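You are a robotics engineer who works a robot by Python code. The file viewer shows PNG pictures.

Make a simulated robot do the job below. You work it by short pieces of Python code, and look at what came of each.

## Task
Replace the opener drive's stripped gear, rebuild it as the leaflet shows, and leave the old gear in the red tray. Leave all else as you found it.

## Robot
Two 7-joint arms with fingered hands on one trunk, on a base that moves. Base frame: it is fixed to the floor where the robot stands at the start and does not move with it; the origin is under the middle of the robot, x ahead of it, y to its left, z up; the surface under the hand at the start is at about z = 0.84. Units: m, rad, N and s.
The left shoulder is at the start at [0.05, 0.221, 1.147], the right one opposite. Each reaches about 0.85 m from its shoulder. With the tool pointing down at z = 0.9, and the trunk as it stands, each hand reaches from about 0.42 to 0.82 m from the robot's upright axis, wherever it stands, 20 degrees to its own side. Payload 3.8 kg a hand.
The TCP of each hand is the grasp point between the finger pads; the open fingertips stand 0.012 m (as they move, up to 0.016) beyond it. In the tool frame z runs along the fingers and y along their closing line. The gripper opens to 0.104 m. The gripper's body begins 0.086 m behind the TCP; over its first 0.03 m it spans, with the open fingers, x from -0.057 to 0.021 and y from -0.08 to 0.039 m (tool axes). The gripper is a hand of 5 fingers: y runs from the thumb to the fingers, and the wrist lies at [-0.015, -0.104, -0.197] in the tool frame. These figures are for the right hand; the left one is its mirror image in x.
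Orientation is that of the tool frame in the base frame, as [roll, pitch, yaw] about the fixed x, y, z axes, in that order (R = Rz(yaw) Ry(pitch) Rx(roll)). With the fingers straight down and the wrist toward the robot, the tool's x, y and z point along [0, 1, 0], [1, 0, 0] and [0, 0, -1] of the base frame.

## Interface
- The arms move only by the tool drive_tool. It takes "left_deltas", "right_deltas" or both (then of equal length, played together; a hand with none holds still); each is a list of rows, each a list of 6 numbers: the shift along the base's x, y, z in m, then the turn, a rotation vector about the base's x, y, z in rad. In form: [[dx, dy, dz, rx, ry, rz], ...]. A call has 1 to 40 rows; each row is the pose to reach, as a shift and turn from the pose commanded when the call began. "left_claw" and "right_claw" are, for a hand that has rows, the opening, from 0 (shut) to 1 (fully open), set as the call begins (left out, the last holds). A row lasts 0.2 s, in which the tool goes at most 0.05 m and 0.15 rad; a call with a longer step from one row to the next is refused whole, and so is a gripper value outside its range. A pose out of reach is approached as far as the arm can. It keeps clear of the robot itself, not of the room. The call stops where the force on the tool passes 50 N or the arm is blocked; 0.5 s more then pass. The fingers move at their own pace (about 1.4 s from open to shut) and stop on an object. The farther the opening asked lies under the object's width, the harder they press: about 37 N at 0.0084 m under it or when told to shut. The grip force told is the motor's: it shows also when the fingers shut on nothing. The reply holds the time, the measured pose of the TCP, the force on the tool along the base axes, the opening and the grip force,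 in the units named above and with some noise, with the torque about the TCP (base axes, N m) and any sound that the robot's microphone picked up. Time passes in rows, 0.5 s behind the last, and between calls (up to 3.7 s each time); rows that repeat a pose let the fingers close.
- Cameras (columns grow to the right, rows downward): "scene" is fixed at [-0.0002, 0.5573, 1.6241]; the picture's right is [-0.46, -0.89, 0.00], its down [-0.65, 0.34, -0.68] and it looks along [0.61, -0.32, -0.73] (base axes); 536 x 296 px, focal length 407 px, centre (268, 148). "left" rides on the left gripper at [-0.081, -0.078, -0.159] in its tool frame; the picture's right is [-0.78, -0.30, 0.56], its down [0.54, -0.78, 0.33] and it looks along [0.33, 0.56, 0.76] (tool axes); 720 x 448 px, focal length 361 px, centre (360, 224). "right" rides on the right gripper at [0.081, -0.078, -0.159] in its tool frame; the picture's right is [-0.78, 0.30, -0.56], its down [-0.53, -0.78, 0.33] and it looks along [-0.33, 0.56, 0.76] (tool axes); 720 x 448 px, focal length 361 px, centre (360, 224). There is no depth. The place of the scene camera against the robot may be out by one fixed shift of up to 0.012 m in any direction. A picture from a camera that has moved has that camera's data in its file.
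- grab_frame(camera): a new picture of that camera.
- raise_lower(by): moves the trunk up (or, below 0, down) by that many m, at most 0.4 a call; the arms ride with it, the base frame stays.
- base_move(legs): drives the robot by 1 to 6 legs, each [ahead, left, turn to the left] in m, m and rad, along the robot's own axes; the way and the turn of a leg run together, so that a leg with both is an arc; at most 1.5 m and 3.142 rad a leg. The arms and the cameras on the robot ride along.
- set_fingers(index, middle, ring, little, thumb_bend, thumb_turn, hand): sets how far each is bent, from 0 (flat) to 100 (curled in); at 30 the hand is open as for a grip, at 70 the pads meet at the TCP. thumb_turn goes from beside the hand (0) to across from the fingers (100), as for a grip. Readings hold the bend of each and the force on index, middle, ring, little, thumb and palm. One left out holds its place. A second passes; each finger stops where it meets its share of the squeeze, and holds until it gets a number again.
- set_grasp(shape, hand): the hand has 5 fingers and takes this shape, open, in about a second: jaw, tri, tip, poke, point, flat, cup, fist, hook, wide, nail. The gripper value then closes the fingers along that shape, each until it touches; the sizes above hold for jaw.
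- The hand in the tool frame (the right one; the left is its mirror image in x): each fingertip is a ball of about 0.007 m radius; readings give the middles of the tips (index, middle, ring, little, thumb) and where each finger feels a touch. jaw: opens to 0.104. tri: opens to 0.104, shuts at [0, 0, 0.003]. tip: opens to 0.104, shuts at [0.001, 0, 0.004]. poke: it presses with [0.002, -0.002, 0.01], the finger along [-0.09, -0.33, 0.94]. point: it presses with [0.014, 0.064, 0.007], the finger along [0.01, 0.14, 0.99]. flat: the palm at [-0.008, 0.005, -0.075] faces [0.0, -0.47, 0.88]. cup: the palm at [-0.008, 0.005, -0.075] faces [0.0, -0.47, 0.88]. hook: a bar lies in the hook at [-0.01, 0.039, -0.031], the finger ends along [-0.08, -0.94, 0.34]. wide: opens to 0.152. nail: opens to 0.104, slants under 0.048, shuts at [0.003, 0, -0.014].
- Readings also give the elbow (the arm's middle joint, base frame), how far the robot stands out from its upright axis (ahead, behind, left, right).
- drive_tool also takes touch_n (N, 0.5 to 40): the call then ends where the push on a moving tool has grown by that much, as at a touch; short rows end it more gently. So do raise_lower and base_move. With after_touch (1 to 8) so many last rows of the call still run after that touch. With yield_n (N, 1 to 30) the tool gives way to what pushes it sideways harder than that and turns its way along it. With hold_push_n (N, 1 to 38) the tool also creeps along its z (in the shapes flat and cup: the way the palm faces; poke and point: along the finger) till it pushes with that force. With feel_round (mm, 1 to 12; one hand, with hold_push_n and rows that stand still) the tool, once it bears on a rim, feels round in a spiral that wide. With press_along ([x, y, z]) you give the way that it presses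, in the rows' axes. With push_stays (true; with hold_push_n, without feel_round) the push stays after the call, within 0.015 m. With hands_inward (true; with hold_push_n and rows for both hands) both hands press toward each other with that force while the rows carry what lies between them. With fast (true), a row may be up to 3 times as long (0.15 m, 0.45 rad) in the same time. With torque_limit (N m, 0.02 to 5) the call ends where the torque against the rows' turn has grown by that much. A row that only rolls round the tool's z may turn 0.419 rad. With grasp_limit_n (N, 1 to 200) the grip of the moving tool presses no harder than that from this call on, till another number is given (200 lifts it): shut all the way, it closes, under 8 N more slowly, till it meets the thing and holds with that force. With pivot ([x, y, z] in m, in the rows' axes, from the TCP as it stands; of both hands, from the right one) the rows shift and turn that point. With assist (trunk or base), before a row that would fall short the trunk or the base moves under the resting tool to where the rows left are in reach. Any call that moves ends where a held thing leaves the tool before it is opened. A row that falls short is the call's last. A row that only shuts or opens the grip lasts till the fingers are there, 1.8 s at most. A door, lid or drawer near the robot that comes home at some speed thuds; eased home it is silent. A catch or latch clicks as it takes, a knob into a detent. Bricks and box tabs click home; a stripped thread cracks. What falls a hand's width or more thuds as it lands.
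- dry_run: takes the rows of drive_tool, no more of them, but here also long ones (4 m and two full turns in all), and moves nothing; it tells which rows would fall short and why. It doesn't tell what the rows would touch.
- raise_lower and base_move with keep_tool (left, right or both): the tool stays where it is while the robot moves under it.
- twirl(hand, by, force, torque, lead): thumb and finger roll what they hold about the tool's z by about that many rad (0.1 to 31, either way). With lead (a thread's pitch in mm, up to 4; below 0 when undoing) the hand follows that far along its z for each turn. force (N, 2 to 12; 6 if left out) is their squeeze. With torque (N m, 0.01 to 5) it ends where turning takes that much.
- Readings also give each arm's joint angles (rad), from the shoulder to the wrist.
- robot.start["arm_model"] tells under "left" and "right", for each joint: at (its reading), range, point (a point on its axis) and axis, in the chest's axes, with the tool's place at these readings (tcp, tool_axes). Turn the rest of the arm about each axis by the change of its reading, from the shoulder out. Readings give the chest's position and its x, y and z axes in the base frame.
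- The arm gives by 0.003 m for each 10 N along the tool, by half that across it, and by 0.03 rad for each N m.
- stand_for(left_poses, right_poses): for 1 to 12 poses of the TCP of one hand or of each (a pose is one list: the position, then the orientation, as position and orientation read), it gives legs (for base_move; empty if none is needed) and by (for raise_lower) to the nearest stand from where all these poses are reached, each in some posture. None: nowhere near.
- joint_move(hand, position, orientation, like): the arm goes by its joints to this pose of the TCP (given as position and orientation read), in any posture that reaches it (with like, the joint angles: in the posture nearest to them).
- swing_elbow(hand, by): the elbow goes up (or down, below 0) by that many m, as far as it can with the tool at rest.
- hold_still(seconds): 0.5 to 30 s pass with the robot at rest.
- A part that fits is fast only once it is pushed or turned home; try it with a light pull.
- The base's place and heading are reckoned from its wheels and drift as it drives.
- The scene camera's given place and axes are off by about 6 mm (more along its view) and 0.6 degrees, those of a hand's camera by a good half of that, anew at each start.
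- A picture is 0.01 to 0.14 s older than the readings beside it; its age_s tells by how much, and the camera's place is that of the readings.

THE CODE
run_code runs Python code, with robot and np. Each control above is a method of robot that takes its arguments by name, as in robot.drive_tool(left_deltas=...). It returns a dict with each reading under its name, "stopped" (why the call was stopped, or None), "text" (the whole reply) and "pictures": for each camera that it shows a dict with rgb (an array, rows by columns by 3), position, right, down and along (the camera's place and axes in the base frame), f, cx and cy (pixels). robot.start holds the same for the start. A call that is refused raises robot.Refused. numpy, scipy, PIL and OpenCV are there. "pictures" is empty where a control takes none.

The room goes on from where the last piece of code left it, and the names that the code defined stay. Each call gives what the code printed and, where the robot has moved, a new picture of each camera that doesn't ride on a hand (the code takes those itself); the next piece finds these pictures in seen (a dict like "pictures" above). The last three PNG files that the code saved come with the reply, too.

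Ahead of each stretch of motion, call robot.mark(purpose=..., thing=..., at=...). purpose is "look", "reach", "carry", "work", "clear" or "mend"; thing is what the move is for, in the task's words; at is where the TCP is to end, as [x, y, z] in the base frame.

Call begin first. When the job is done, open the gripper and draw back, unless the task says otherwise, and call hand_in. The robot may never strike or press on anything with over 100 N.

Request:
begin()

```text
The code runs in /workdir/runs/start0.
t: 0.0
left_position: [0.3892, 0.3866, 1.1149]
left_orientation: [3.141, 0.002, 1.57]
left_force: [-0.7, 0.2, 0.6]
left_ft_torque: [-0.02, 0.02, 0.01]
left_width: 0.1039
left_finger_force: 0.1
left_shape: jaw
left_bend: [30.0, 30.0, 30.0, 30.0, 30.0, 97.0]
left_finger forces: [0.0, 0.1, 0.1, 0.1, 0.1, 0.0]
left_fingertips: [[-0.0057, 0.0583, 0.003], [0.0108, 0.0588, 0.004], [0.0274, 0.0598, 0.0002], [0.0428, 0.0565, -0.0183], [0.0002, -0.0593, 0.0016]]
left_joint angles: [0.408, 1.159, 0.539, 2.187, 1.323, -1.888, 0.391]
left_elbow: [0.1014, 0.4962, 1.0539]
right_position: [0.4309, -0.014, 1.1124]
right_orientation: [-3.14, 0.0, 1.572]
right_force: [-0.4, 0.7, 0.7]
right_ft_torque: [0.0, -0.01, 0.0]
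right_width: 0.1036
right_finger_force: 0.1
right_shape: jaw
right_bend: [30.0, 30.0, 30.0, 30.0, 30.0, 97.0]
right_finger forces: [0.0, 0.1, 0.0, 0.1, 0.0, 0.0]
right_fingertips: [[0.0057, 0.0579, 0.003], [-0.0113, 0.0589, 0.0041], [-0.0283, 0.0593, 0.001], [-0.0432, 0.0575, -0.019], [0.0001, -0.0589, 0.0023]]
right_joint angles: [1.758, 0.464, -1.103, 2.051, -1.99, 1.943, -1.761]
right_elbow: [0.325, -0.3282, 1.1734]
trunk travel left (down, up): [-0.225, 0.231]
robot x, y, heading: [0.001, 0.0014, 0.002]
stands out: [0.506, 0.32, 0.568, 0.391]
chest position: [0.0113, 0.0003, 1.1533]
chest axes: [[0.99, 0.0, -0.141], [0.0, 1.0, -0.0001], [0.141, 0.0001, 0.99]]
at 0 s; pictures: scene
```

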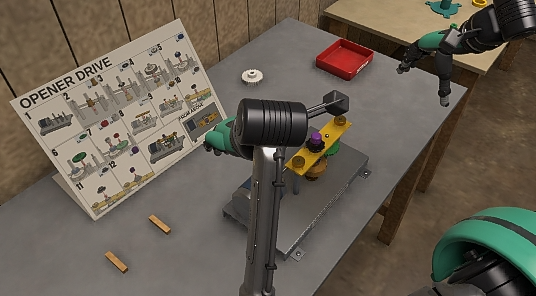

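```python
from PIL import Image
import os, json
print(os.getcwd())
print(robot.start.keys())
print({k:(v if k not in('pictures','text') else None) for k,v in robot.start.items()})
def grab(cam):
    r=robot.grab_frame(camera=cam)
    return r['pictures'][cam]
def save(p,name,scale=1,crop=None):
    im=Image.fromarray(np.asarray(p['rgb']).astype(np.uint8))
    if crop: im=im.crop(crop)
    if scale!=1: im=im.resize((int(im.width*scale),int(im.height*scale)),Image.LANCZOS)
    im.save(name)
P={}
for c in ['scene','left','right']:
    P[c]=grab(c)
    print(c,{k:v for k,v in P[c].items() if k!='rgb'})
save(P['scene'],'s0.png',3)
save(P['left'],'l0.png',2)
save(P['right'],'r0.png',2)
```

```text
/workdir/runs/start0
dict_keys(['stopped', 'text', 't', 'left_position', 'left_orientation', 'left_force', 'left_ft_torque', 'left_width', 'left_finger_force', 'left_shape', 'left_bend', 'left_finger forces', 'left_fingertips', 'left_joint angles', 'left_elbow', 'right_position', 'right_orientation', 'right_force', 'right_ft_torque', 'right_width', 'right_finger_force', 'right_shape', 'right_bend', 'right_finger forces', 'right_fingertips', 'right_joint angles', 'right_elbow', 'trunk travel left (down, up)', 'robot x, y, heading', 'stands out', 'chest position', 'chest axes', 'pictures', 'arm_model'])
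{'stopped': None, 'text': None, 't': 0.0, 'left_position': [0.3892, 0.3866, 1.1149], 'left_orientation': [3.141, 0.002, 1.57], 'left_force': [-0.7, 0.2, 0.6], 'left_ft_torque': [-0.02, 0.02, 0.01], 'left_width': 0.1039, 'left_finger_force': 0.1, 'left_shape': 'jaw', 'left_bend': [30.0, 30.0, 30.0, 30.0, 30.0, 97.0], 'left_finger forces': [0.0, 0.1, 0.1, 0.1, 0.1, 0.0], 'left_fingertips': [[-0.0057, 0.0583, 0.003], [0.0108, 0.0588, 0.004], [0.0274, 0.0598, 0.0002], [0.0428, 0.0565, -0.0183], [0.0002, -0.0593, 0.0016]], 'left_joint angles': [0.408, 1.159, 0.539, 2.187, 1.323, -1.888, 0.391], 'left_elbow': [0.1014, 0.4962, 1.0539], 'right_position': [0.4309, -0.014, 1.1124], 'right_orientation': [-3.14, 0.0, 1.572], 'right_force': [-0.4, 0.7, 0.7], 'right_ft_torque': [0.0, -0.01, 0.0], 'right_width': 0.1036, 'right_finger_force': 0.1, 'right_shape': 'jaw', 'right_bend': [30.0, 30.0, 30.0, 30.0, 30.0, 97.0], 'right_finger forces': [0.0, 0.1, 0.0, 0.1, 0.0, 0.0], 'right_fingertips': [[0.0057, 0.0579, 0.003], [-0.0113, 0.0589, 0.0041], [-0.0283, 0.0593, 0.001], [-0.0432, 0.0575, -0.019], [0.0001, -0.0589, 0.0023]], 'right_joint angles': [1.758, 0.464, -1.103, 2.051, -1.99, 1.943, -1.761], 'right_elbow': [0.325, -0.3282, 1.1734], 'trunk travel left (down, up)': [-0.225, 0.231], 'robot x, y, heading': [0.001, 0.0014, 0.002], 'stands out': [0.506, 0.32, 0.568, 0.391], 'chest position': [0.0113, 0.0003, 1.1533], 'chest axes': [[0.99, 0.0, -0.141], [0.0, 1.0, -0.0001], [0.141, 0.0001, 0.99]], 'pictures': None, 'arm_model': {'left': {'at': [0.40788, 1.15907, 0.53983, 2.1869, 1.32244, -1.88862, 0.39026], 'range': [[-1.15192, 2.96706], [-0.40143, 2.56563], [-2.56563, 2.56563], [0.03491, 2.51327], [-2.86234, 2.86234], [-2.00713, 2.00713], [-3.00197, 3.00197]], 'point': [[0.0397, 0.152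, 0.0002], [0.0397, 0.221, 0.0003], [0.0536, 0.3013, -0.0319], [0.1039, 0.4947, -0.0841], [0.1597, 0.4824, 0.0087], [0.2486, 0.4017, 0.1967], [0.2875, 0.4017, 0.1578]], 'axis': [[0.0, -1.0, -0.0001], [0.9179, 0.0, 0.3968], [-0.1588, -0.9164, 0.3673], [0.7838, -0.3433, -0.5176], [-0.3983, 0.3617, -0.843], [-0.2692, -0.9246, -0.2695], [-0.7084, 0.0005, 0.7058]], 'slides': [False, False, False, False, False, False, False], 'tcp': [0.3798, 0.3866, 0.0161], 'tool_axes': [[0.0008, 1.0, 0.0], [0.99, -0.0008, 0.141], [0.141, -0.0001, -0.99]]}, 'right': {'at': [1.75807, 0.46373, -1.10305, 2.05059, -1.98968, 1.9422, -1.76191], 'range': [[-1.15192, 2.96706], [-0.40143, 2.56563], [-2.56563, 2.56563], [0.03491, 2.51327], [-2.86234, 2.86234], [-2.00713, 2.00713], [-3.00197, 3.00197]], 'point': [[0.0397, -0.1522, 0.0002], [0.0397, -0.2212, 0.0002], [0.1167, -0.2604, 0.0148], [0.3054, -0.3282, 0.0642], [0.3188, -0.2331, 0.1157], [0.2894, -0.0291, 0.201], [0.3283, -0.0291, 0.1621]], 'axis': [[0.0, -1.0, -0.0001], [0.1863, 0.0001, -0.9825], [0.8787, -0.4473, 0.1666], [-0.3645, -0.4034, 0.8393], [-0.1321, 0.9146, 0.3822], [-0.6938, 0.19, -0.6946], [0.7076, 0.0006, -0.7066]], 'slides': [False, False, False, False, False, False, False], 'tcp': [0.4204, -0.014, 0.0203], 'tool_axes': [[-0.0003, 1.0, 0.0005], [0.9902, 0.0002, 0.1398], [0.1398, 0.0006, -0.9902]]}}}
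scene {'position': array([-2.0000e-04,  5.5730e-01,  1.6241e+00]), 'right': array([-0.4616, -0.8871,  0.    ]), 'down': array([-0.647 ,  0.3366, -0.6842]), 'along': array([ 0.607 , -0.3158, -0.7293]), 'f': 406.6, 'cx': 268.0, 'cy': 148.0, 'age_s': 0.065}
left {'position': array([0.3113, 0.3068, 1.273 ]), 'right': array([-0.2956, -0.7767, -0.5563]), 'down': array([-0.7769,  0.5342, -0.3331]), 'along': array([ 0.5559,  0.3338, -0.7614]), 'f': 361.4, 'cx': 360.0, 'cy': 224.0, 'age_s': 0.042}
right {'position': array([0.3511, 0.0687, 1.2708]), 'right': array([ 0.2977, -0.7755,  0.5568]), 'down': array([-0.7773, -0.5356, -0.3301]), 'along': array([ 0.5543, -0.3345, -0.7622]), 'f': 361.4, 'cx': 360.0, 'cy': 224.0, 'age_s': 0.033}
at 0 s; pictures: s0.png, l0.png, r0.png
```

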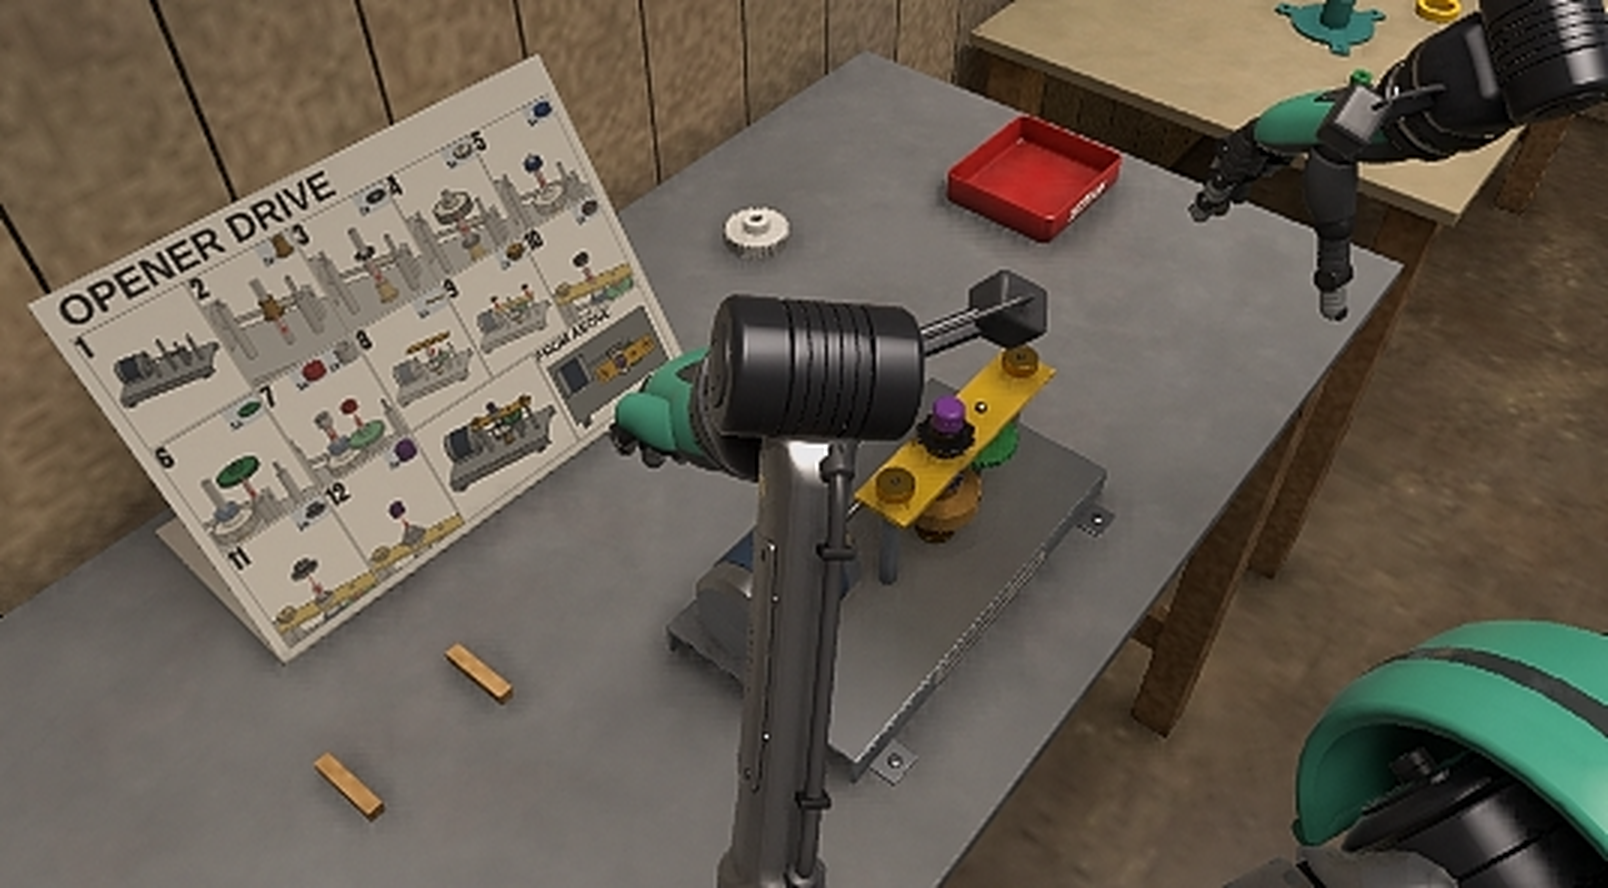

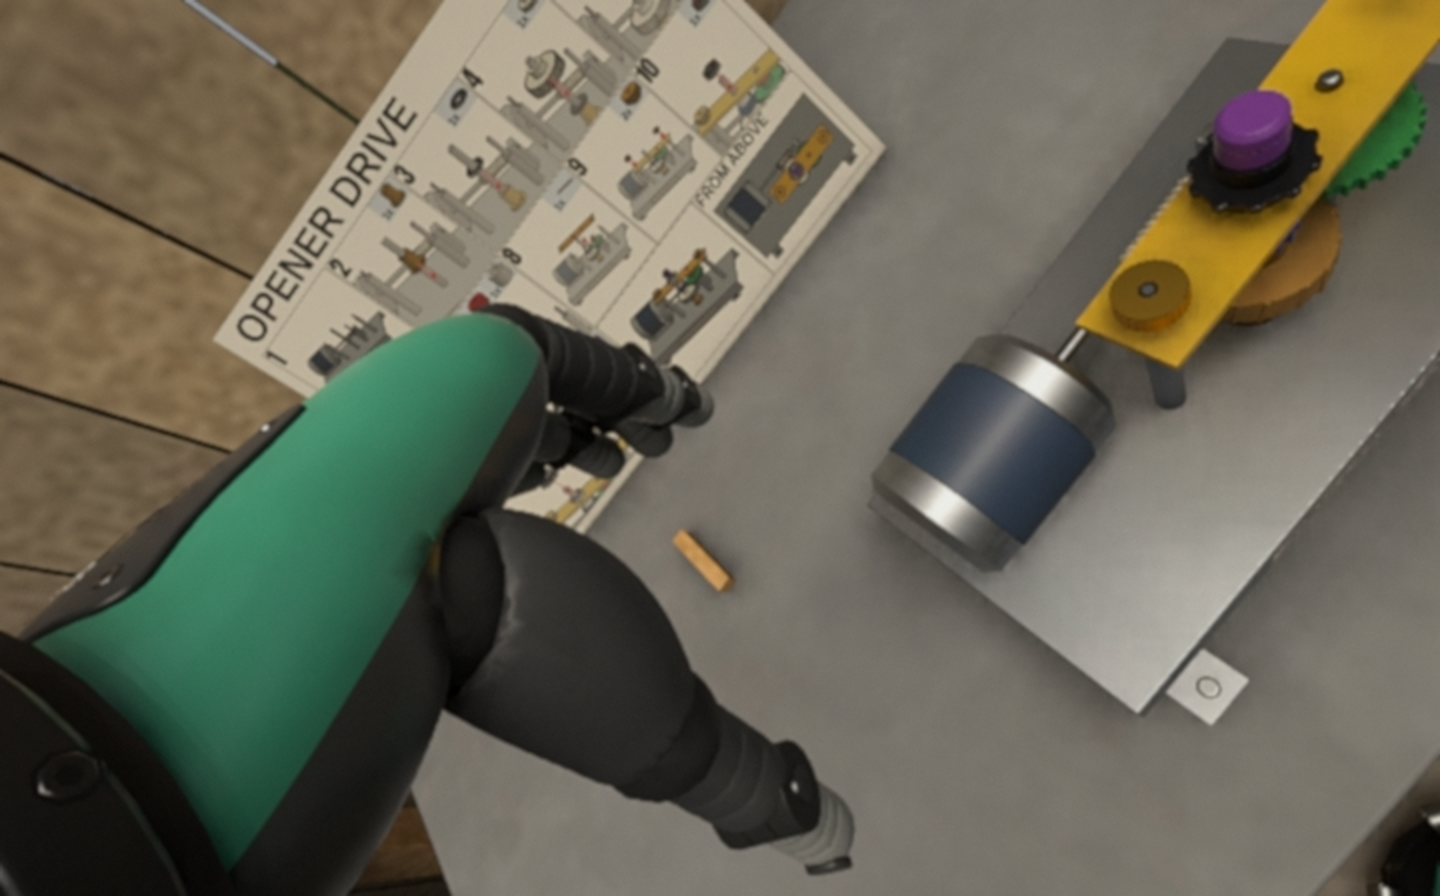

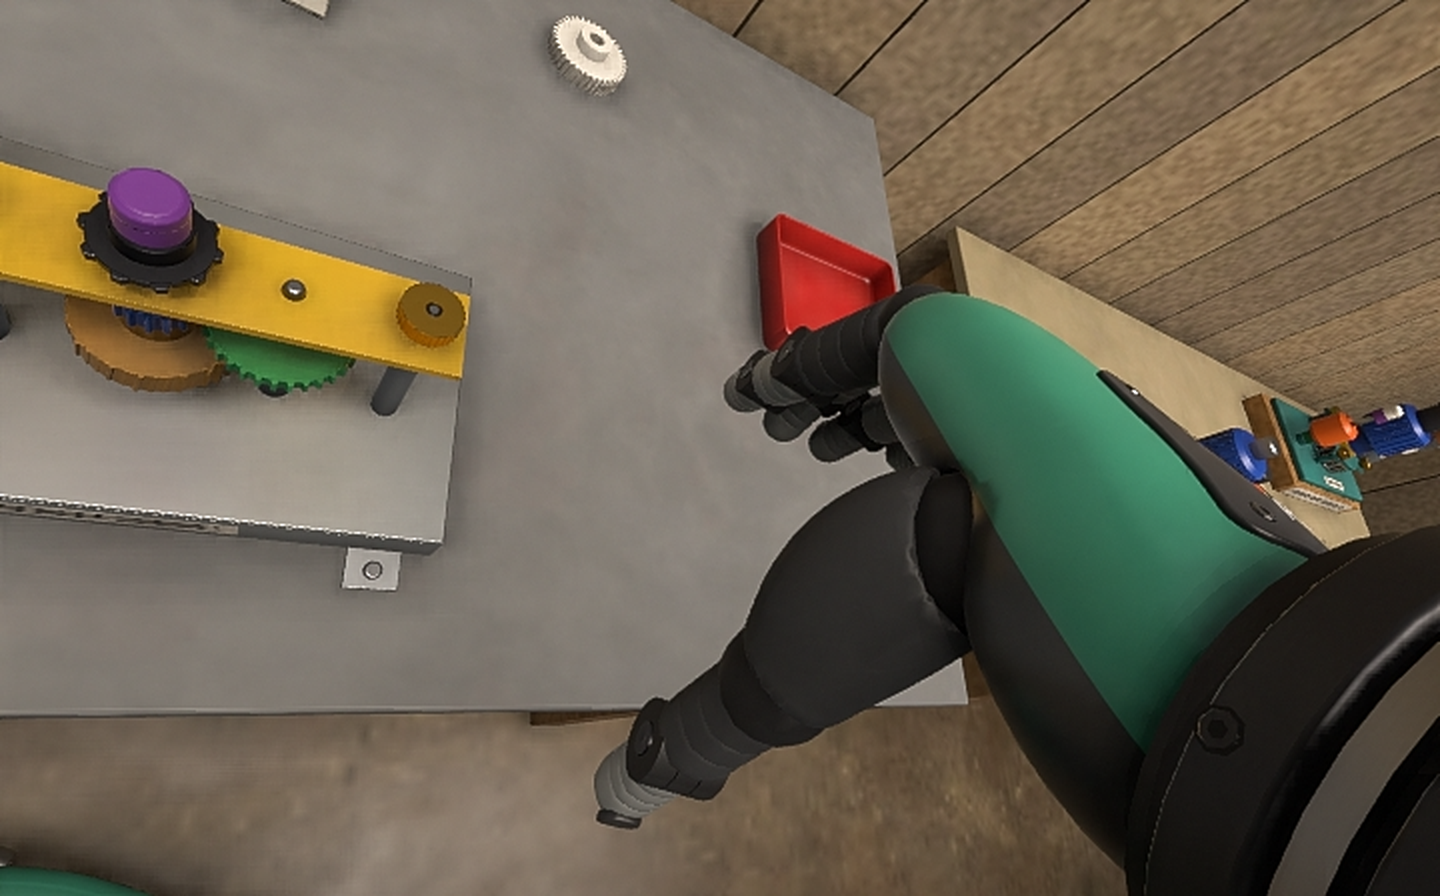

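```python
import cv2
def grabn(cam,n=8):
    ps=[grab(cam) for _ in range(n)]
    p=dict(ps[-1]); p['rgb']=np.mean([q['rgb'].astype(float) for q in ps],0)
    for k in ['position','right','down','along']:
        p[k]=np.mean([q[k] for q in ps],0)
    return p
A={c:grabn(c,10) for c in ['scene','left','right']}
def warp(p,quad,W,H,name=None):
    M=cv2.getPerspectiveTransform(np.float32([[0,0],[W,0],[W,H],[0,H]]),np.float32(quad))
    o=cv2.warpPerspective(np.float32(p['rgb']),M,(W,H),flags=cv2.INTER_LANCZOS4|cv2.WARP_INVERSE_MAP)
    o=np.clip(o,0,255).astype(np.uint8)
    if name: Image.fromarray(o).save(name)
    return o
q=np.array([[30,303],[538,55],[700,385],[286,660]])/3-0.33
warp(A['scene'],q,1500,1100,'leaf_s.png')
save(A['left'],'leaf_l.png',4,(100,0,460,280))
print(robot.hold_still.__doc__ if hasattr(robot,'hold_still') else None)
```

```text
None
at 0 s; pictures: leaf_s.png, leaf_l.png
```

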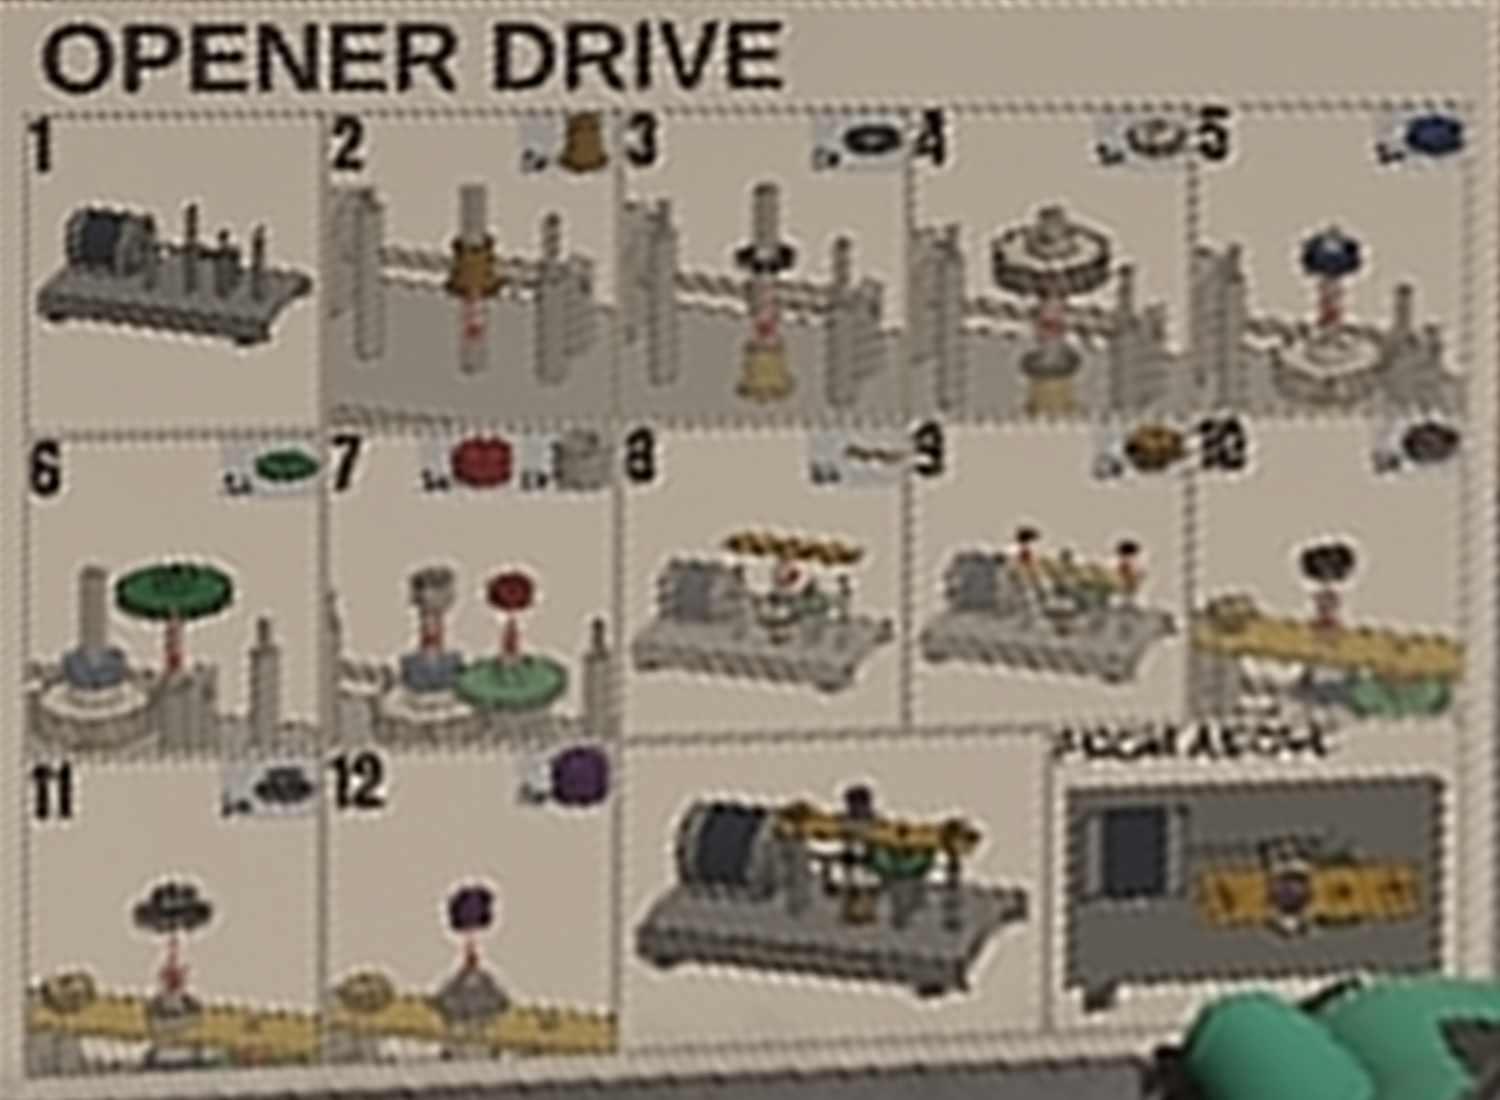

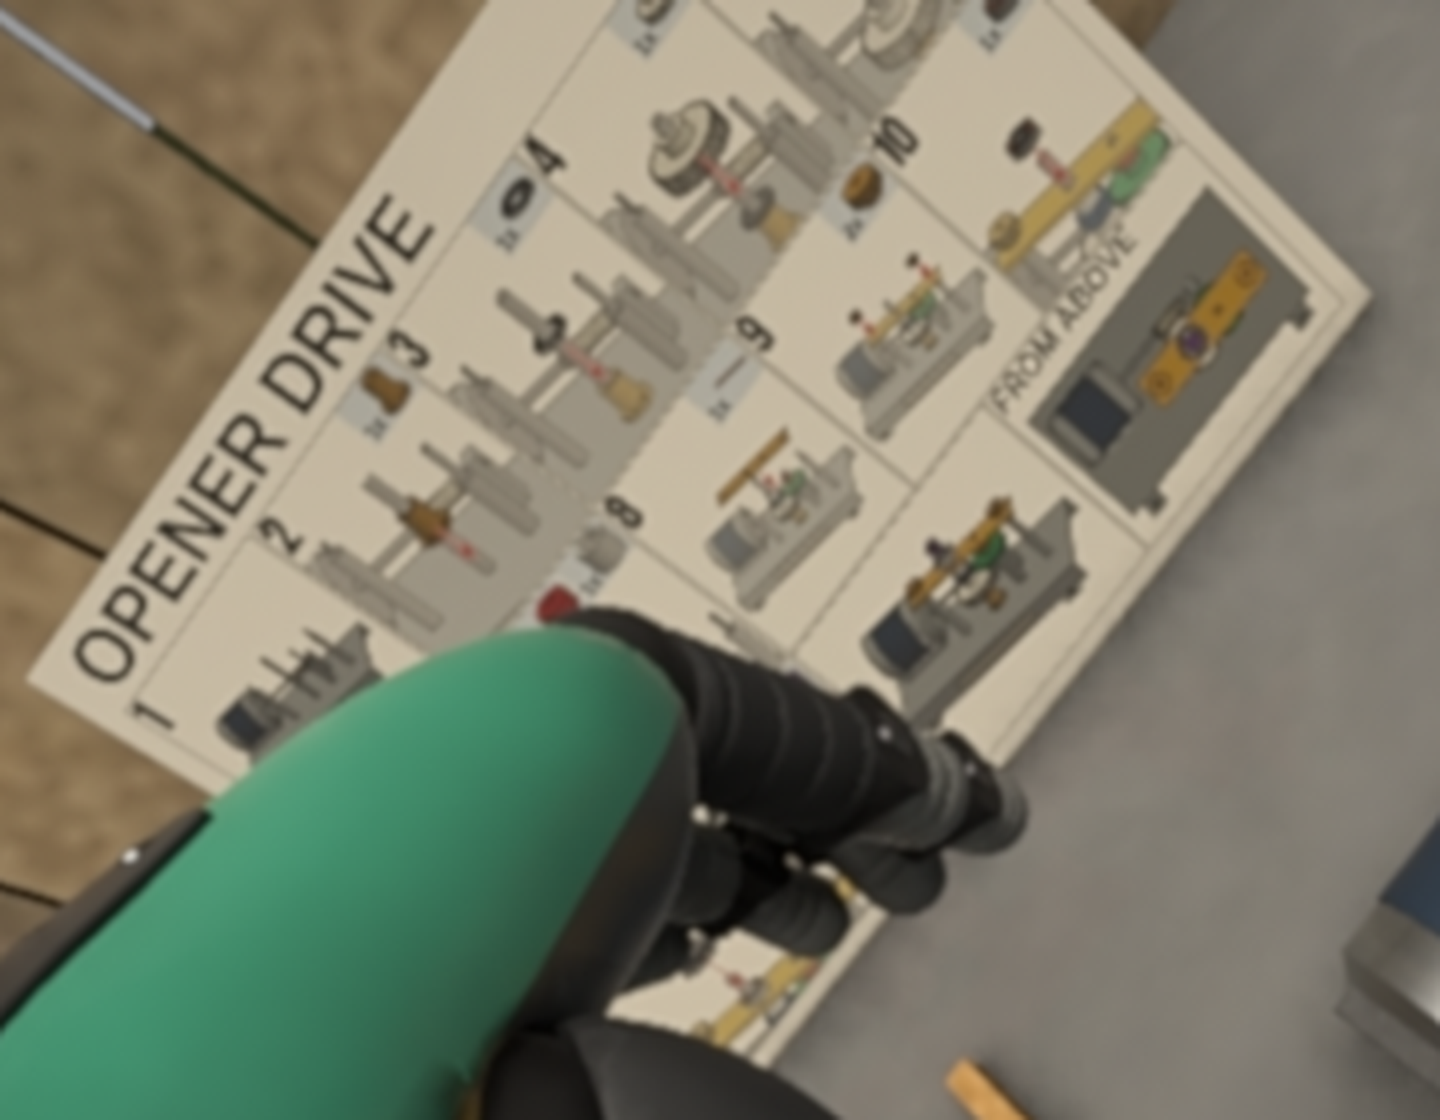

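```python
from PIL import ImageDraw
def ray(p,u,v):
    d=p['along']+p['right']*(u-p['cx'])/p['f']+p['down']*(v-p['cy'])/p['f']
    return np.array(p['position']),d/np.linalg.norm(d)
def proj(p,X):
    X=np.asarray(X,float)-p['position']
    z=X@p['along']
    return np.stack([p['cx']+p['f']*(X@p['right'])/z,p['cy']+p['f']*(X@p['down'])/z],-1)
def atz(p,u,v,z):
    o,d=ray(p,u,v); return o+d*(z-o[2])/d[2]
def tri(obs):
    M=np.zeros((3,3));b=np.zeros(3)
    R=[ray(*o) for o in obs]
    for o,d in R:
        Q=np.eye(3)-np.outer(d,d);M+=Q;b+=Q@o
    X=np.linalg.solve(M,b)
    return X,[round(float(np.linalg.norm(np.cross(X-o,d))),4) for o,d in R]
def zoom(p,name,box,s,grid=10,gain=1.0,gamma=1.0,draw=None):
    a=np.clip(255*(np.clip(np.asarray(p['rgb'],float)*gain,0,255)/255)**gamma,0,255).astype(np.uint8)
    im=Image.fromarray(a).crop(box); im=im.resize((im.width*s,im.height*s),Image.BICUBIC)
    d=ImageDraw.Draw(im)
    if grid:
        for u in range((box[0]+grid-1)//grid*grid,box[2],grid):
            x=(u-box[0]+0.5)*s; d.line([x,0,x,8],fill=(255,255,0)); d.text((x+2,8),str(u),fill=(255,255,0))
        for v in range((box[1]+grid-1)//grid*grid,box[3],grid):
            y=(v-box[1]+0.5)*s; d.line([0,y,8,y],fill=(255,255,0)); d.text((10,y-5),str(v),fill=(255,255,0))
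    if draw:
        for pts,col in draw:
            uv=proj(p,np.atleast_2d(pts)); xy=[((u-box[0]+0.5)*s,(v-box[1]+0.5)*s) for u,v in uv]
            if len(xy)==1:
                x,y=xy[0]; d.line([x-5,y,x+5,y],fill=col); d.line([x,y-5,x,y+5],fill=col)
            else: d.line(xy,fill=col)
    im.save(name)
zoom(A['right'],'a.png',(0,60,260,230),6,gamma=0.8)
zoom(A['left'],'b.png',(510,0,720,220),6,gamma=0.8)
zoom(A['scene'],'c.png',(270,100,380,205),10,gamma=0.8)
```

```text
at 0 s; pictures: a.png, b.png, c.png
```

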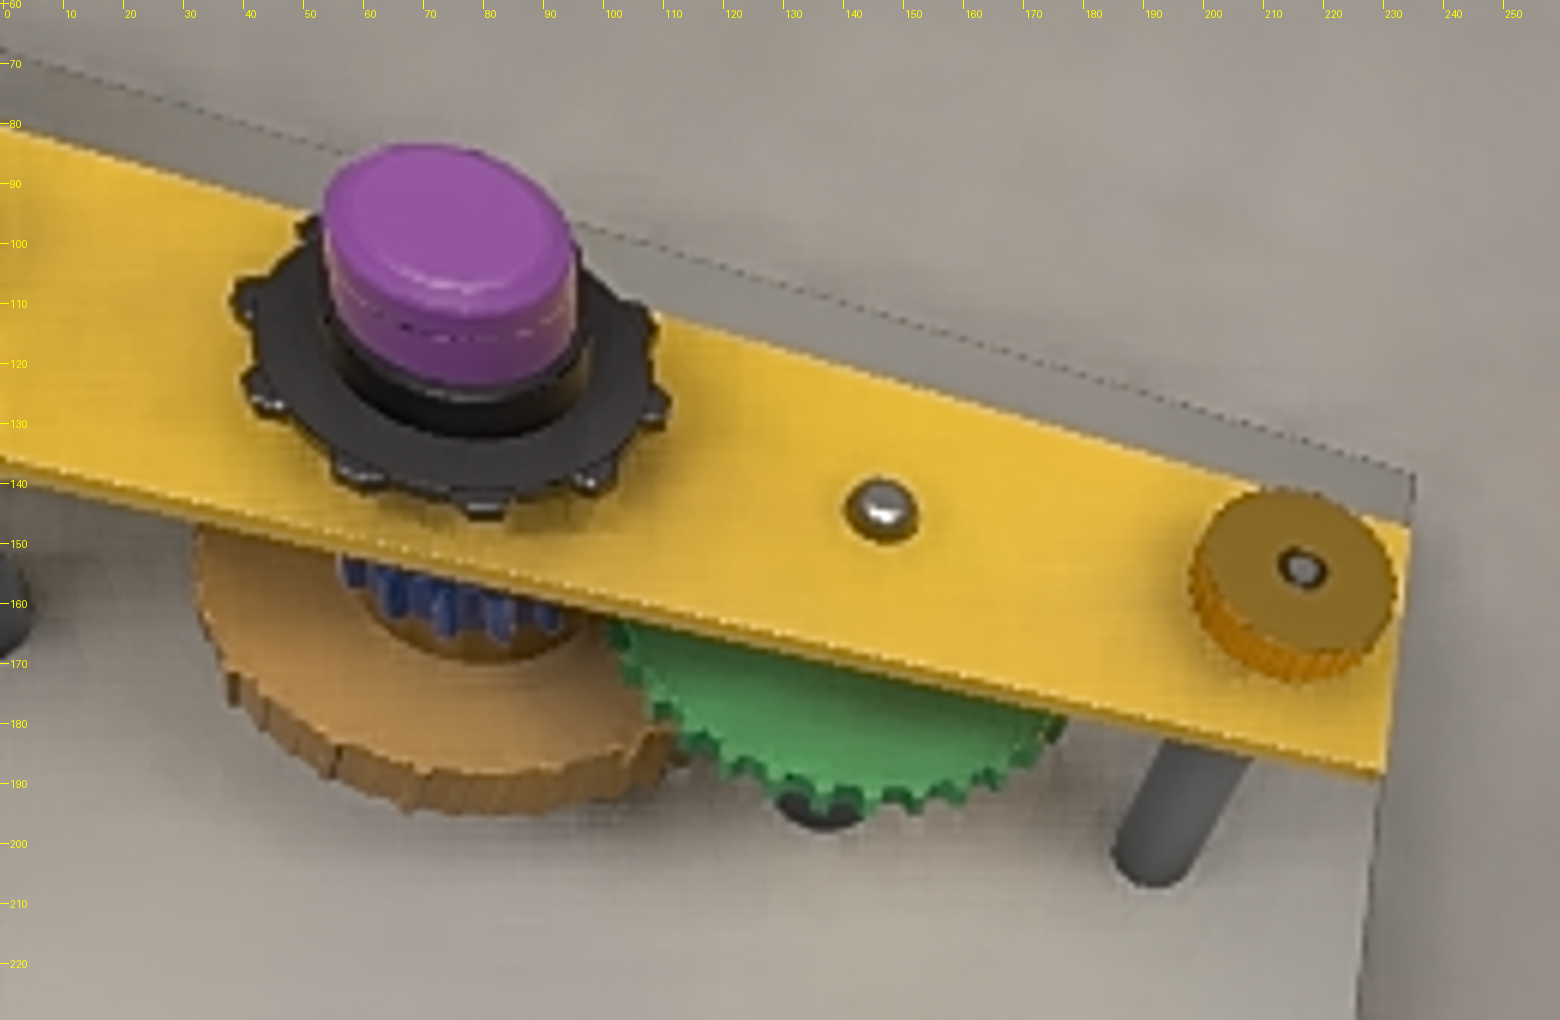

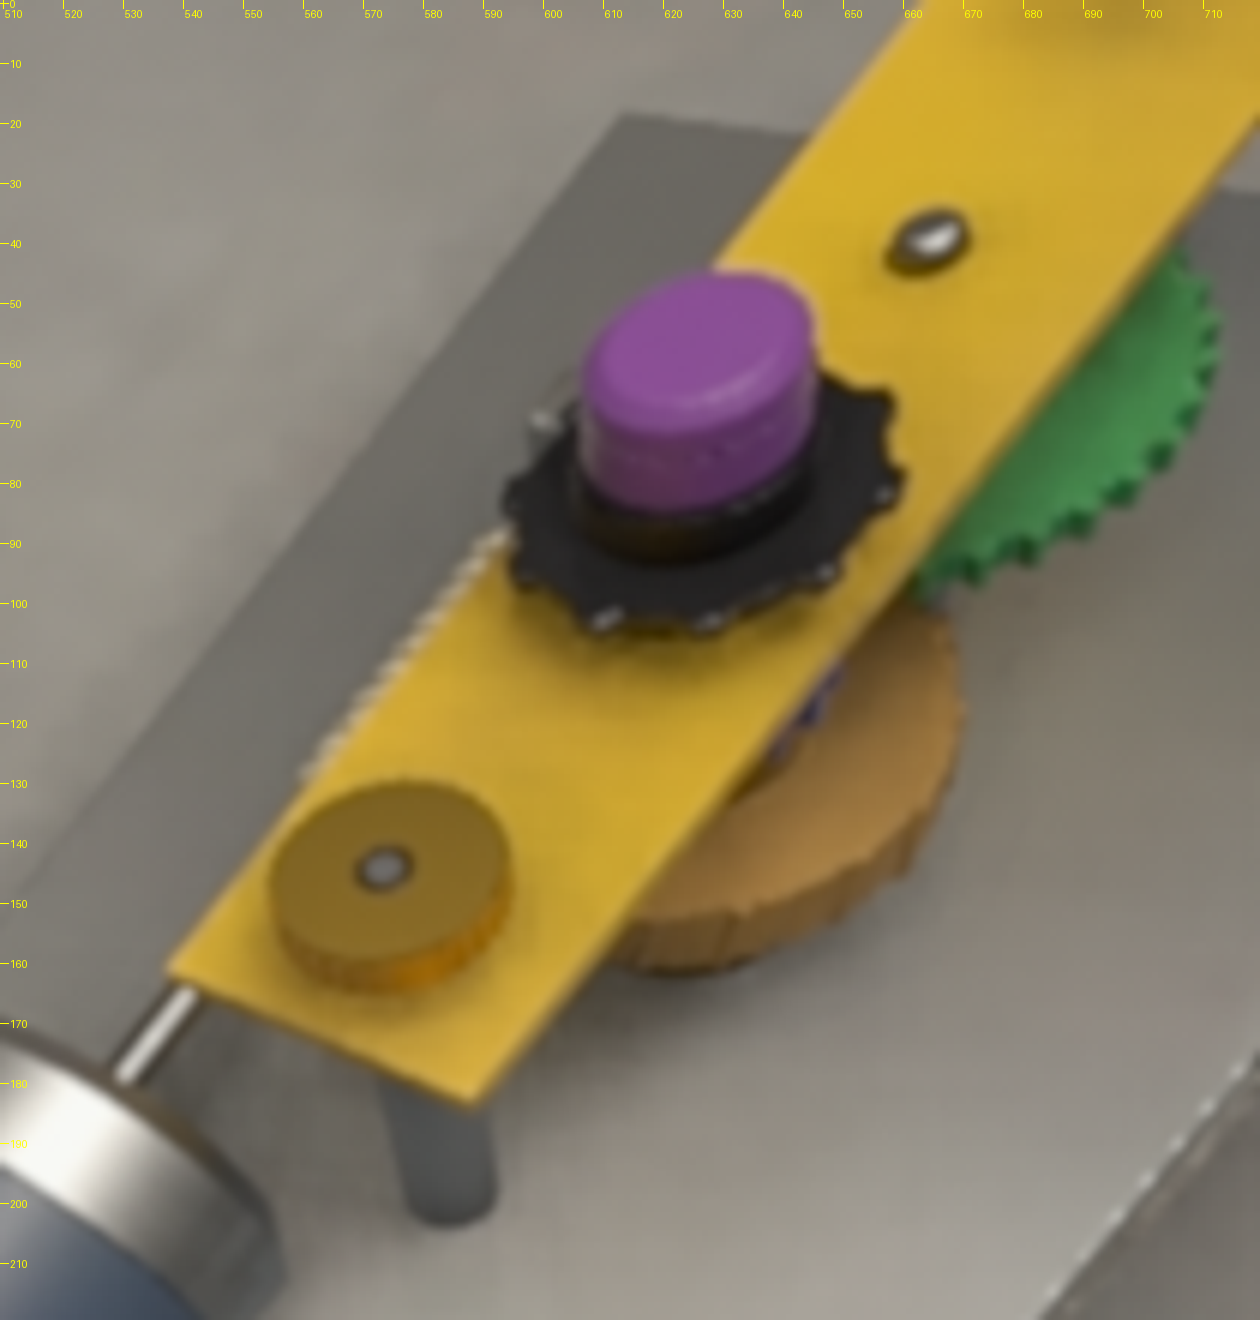

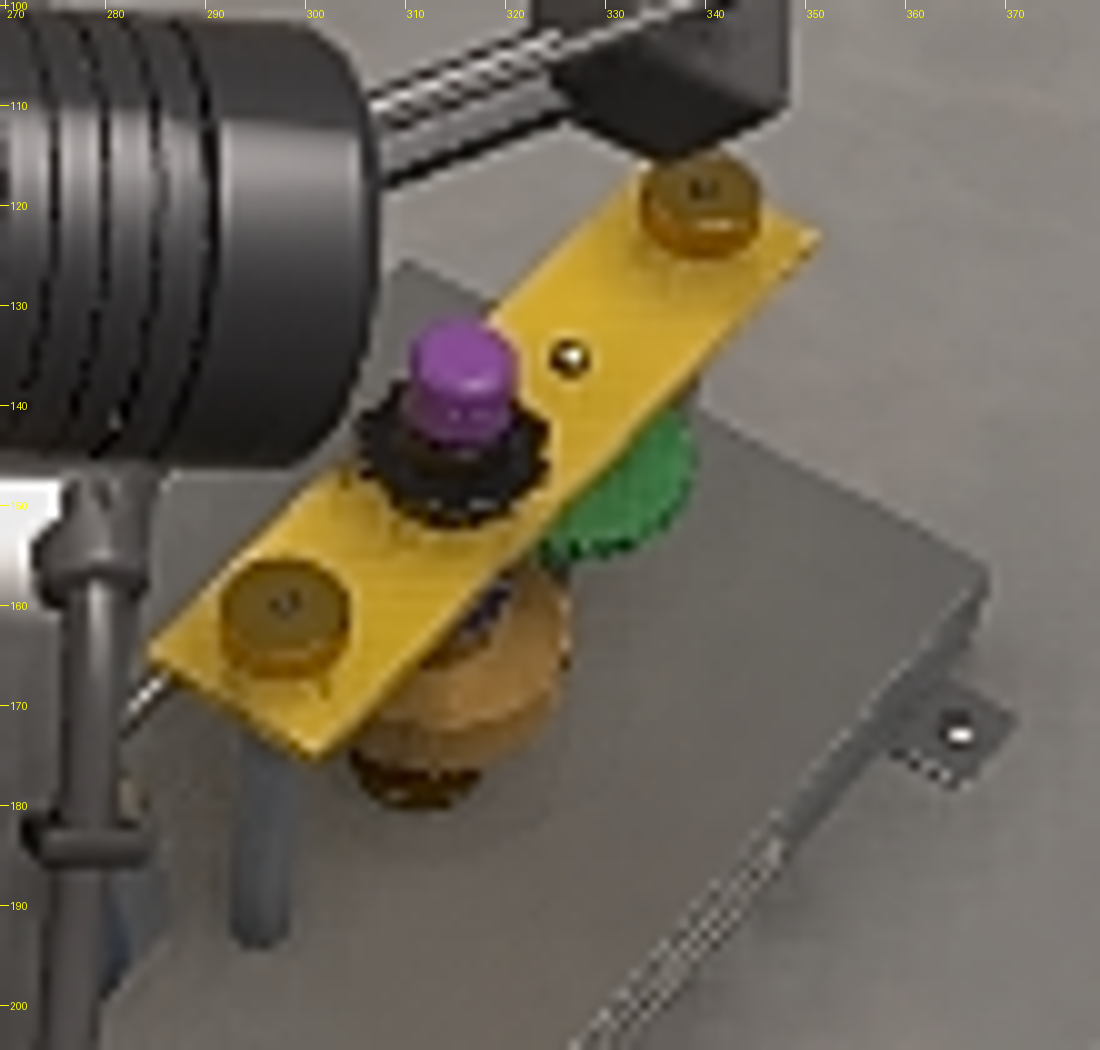

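```python
S,L,R=A['scene'],A['left'],A['right']
F={'idler':[(R,146.5,143.8),(L,665,39.3),(S,326.5,135.1)],
'cap':[(R,73,95.5),(L,626,56.5),(S,315.7,134.7)],
'nutR':[(R,216.5,154.3),(S,340,118)],
'nutL':[(L,573.3,144.2),(S,298,159.5)],
'brNL':[(L,588,182.5),(S,301,174.5)],
'brFL':[(L,537,160.5),(S,284.3,164.7)],
'brNR':[(R,230.3,187.3),(S,351.5,122.7)],
'baseFR':[(R,235.3,138.5),(L,613.3,18.3),(S,310,125.5)],
'baseNR':[(R,221,270.5),(S,368.5,157)],
'boltR':[(R,186,285),(S,365.5,173)],
'boltL':[(L,604.5,343.5),(S,298,253.8)],
'white':[(R,298.5,19.5),(S,252,71.5)],
}
np.set_printoptions(precision=4,suppress=True,linewidth=160)
for k,o in F.items():
    print(k,*tri(o), tri(o[:2]) if len(o)==3 else '')
for k,(u,v) in {'stick1a':(151,216),'stick1b':(168,231),'stick2a':(107,253),'stick2b':(125,270),'tray1':(342,39),'tray2':(373,50),'tray3':(348,73),'tray4':(316,60),'tabFR':(289,17),'tabNR':(466,88),'tabN':(314,295),'leafL':(95,220),'tabF':(0,206)}.items():
    print(k,atz(S,u,v,0.84), atz(S,u,v,0.85),atz(S,u,v,0.87))
zoom(R,'a.png',(260,0,330,60),14,gamma=1.2)
zoom(S,'b.png',(220,20,400,100),8)
zoom(S,'c.png',(80,190,200,290),10)
```

```text
idler [0.512  0.1397 0.9742] [0.0005, 0.0024, 0.0028] (array([0.5106, 0.1391, 0.9742]), [0.0009, 0.0009])
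cap [0.4945 0.1823 1.0102] [0.0009, 0.0026, 0.0034] (array([0.4925, 0.1814, 1.0106]), [0.0008, 0.0008])
nutR [0.5325 0.0927 0.9899] [0.0021, 0.0021] 
nutL [0.4692 0.2399 0.9872] [0.0026, 0.0026] 
brNL [0.4418 0.2476 0.9723] [0.0026, 0.0026] 
brFL [0.4856 0.2635 0.9663] [0.0021, 0.0021] 
brNR [0.519  0.0684 0.977 ] [0.0012, 0.0012] 
baseFR [0.6392 0.0959 0.8765] [0.0017, 0.0021, 0.0036] (array([0.636 , 0.0955, 0.8781]), [0.0001, 0.0001])
baseNR [0.4817 0.0275 0.8762] [0.0011, 0.0011] 
boltR [0.4585 0.0483 0.8505] [0.0009, 0.0009] 
boltL [0.3467 0.3031 0.8433] [0.002, 0.002] 
white [0.9275 0.1288 0.8696] [0.0067, 0.0067] 
stick1a [0.5868 0.5534 0.84  ] [0.5793 0.5534 0.85  ] [0.5643 0.5535 0.87  ]
stick1b [0.5308 0.5312 0.84  ] [0.524  0.5315 0.85  ] [0.5105 0.5322 0.87  ]
stick2a [0.5387 0.6632 0.84  ] [0.5318 0.6619 0.85  ] [0.5181 0.6592 0.87  ]
stick2b [0.4824 0.6388 0.84  ] [0.4762 0.6378 0.85  ] [0.4639 0.6357 0.87  ]
tray1 [ 1.0002 -0.2578  0.84  ] [ 0.9874 -0.2474  0.85  ] [ 0.9619 -0.2266  0.87  ]
tray2 [ 0.8941 -0.3124  0.84  ] [ 0.8827 -0.3013  0.85  ] [ 0.8599 -0.2791  0.87  ]
tray3 [ 0.8261 -0.1609  0.84  ] [ 0.8155 -0.1518  0.85  ] [ 0.7944 -0.1334  0.87  ]
tray4 [ 0.9341 -0.1083  0.84  ] [ 0.9222 -0.0998  0.85  ] [ 0.8983 -0.0828  0.87  ]
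tabFR [ 1.2196 -0.167   0.84  ] [ 1.204  -0.1578  0.85  ] [ 1.1729 -0.1393  0.87  ]
tabNR [ 0.5959 -0.4378  0.84  ] [ 0.5883 -0.4252  0.85  ] [ 0.5731 -0.3998  0.87  ]
tabN [0.2574 0.3209 0.84  ] [0.2541 0.3239 0.85  ] [0.2475 0.3299 0.87  ]
leafL [0.6349 0.6691 0.84  ] [0.6268 0.6677 0.85  ] [0.6106 0.6648 0.87  ]
tabF [0.7764 0.8578 0.84  ] [0.7665 0.854  0.85  ] [0.7467 0.8463 0.87  ]
at 0 s; pictures: a.png, b.png, c.png
```

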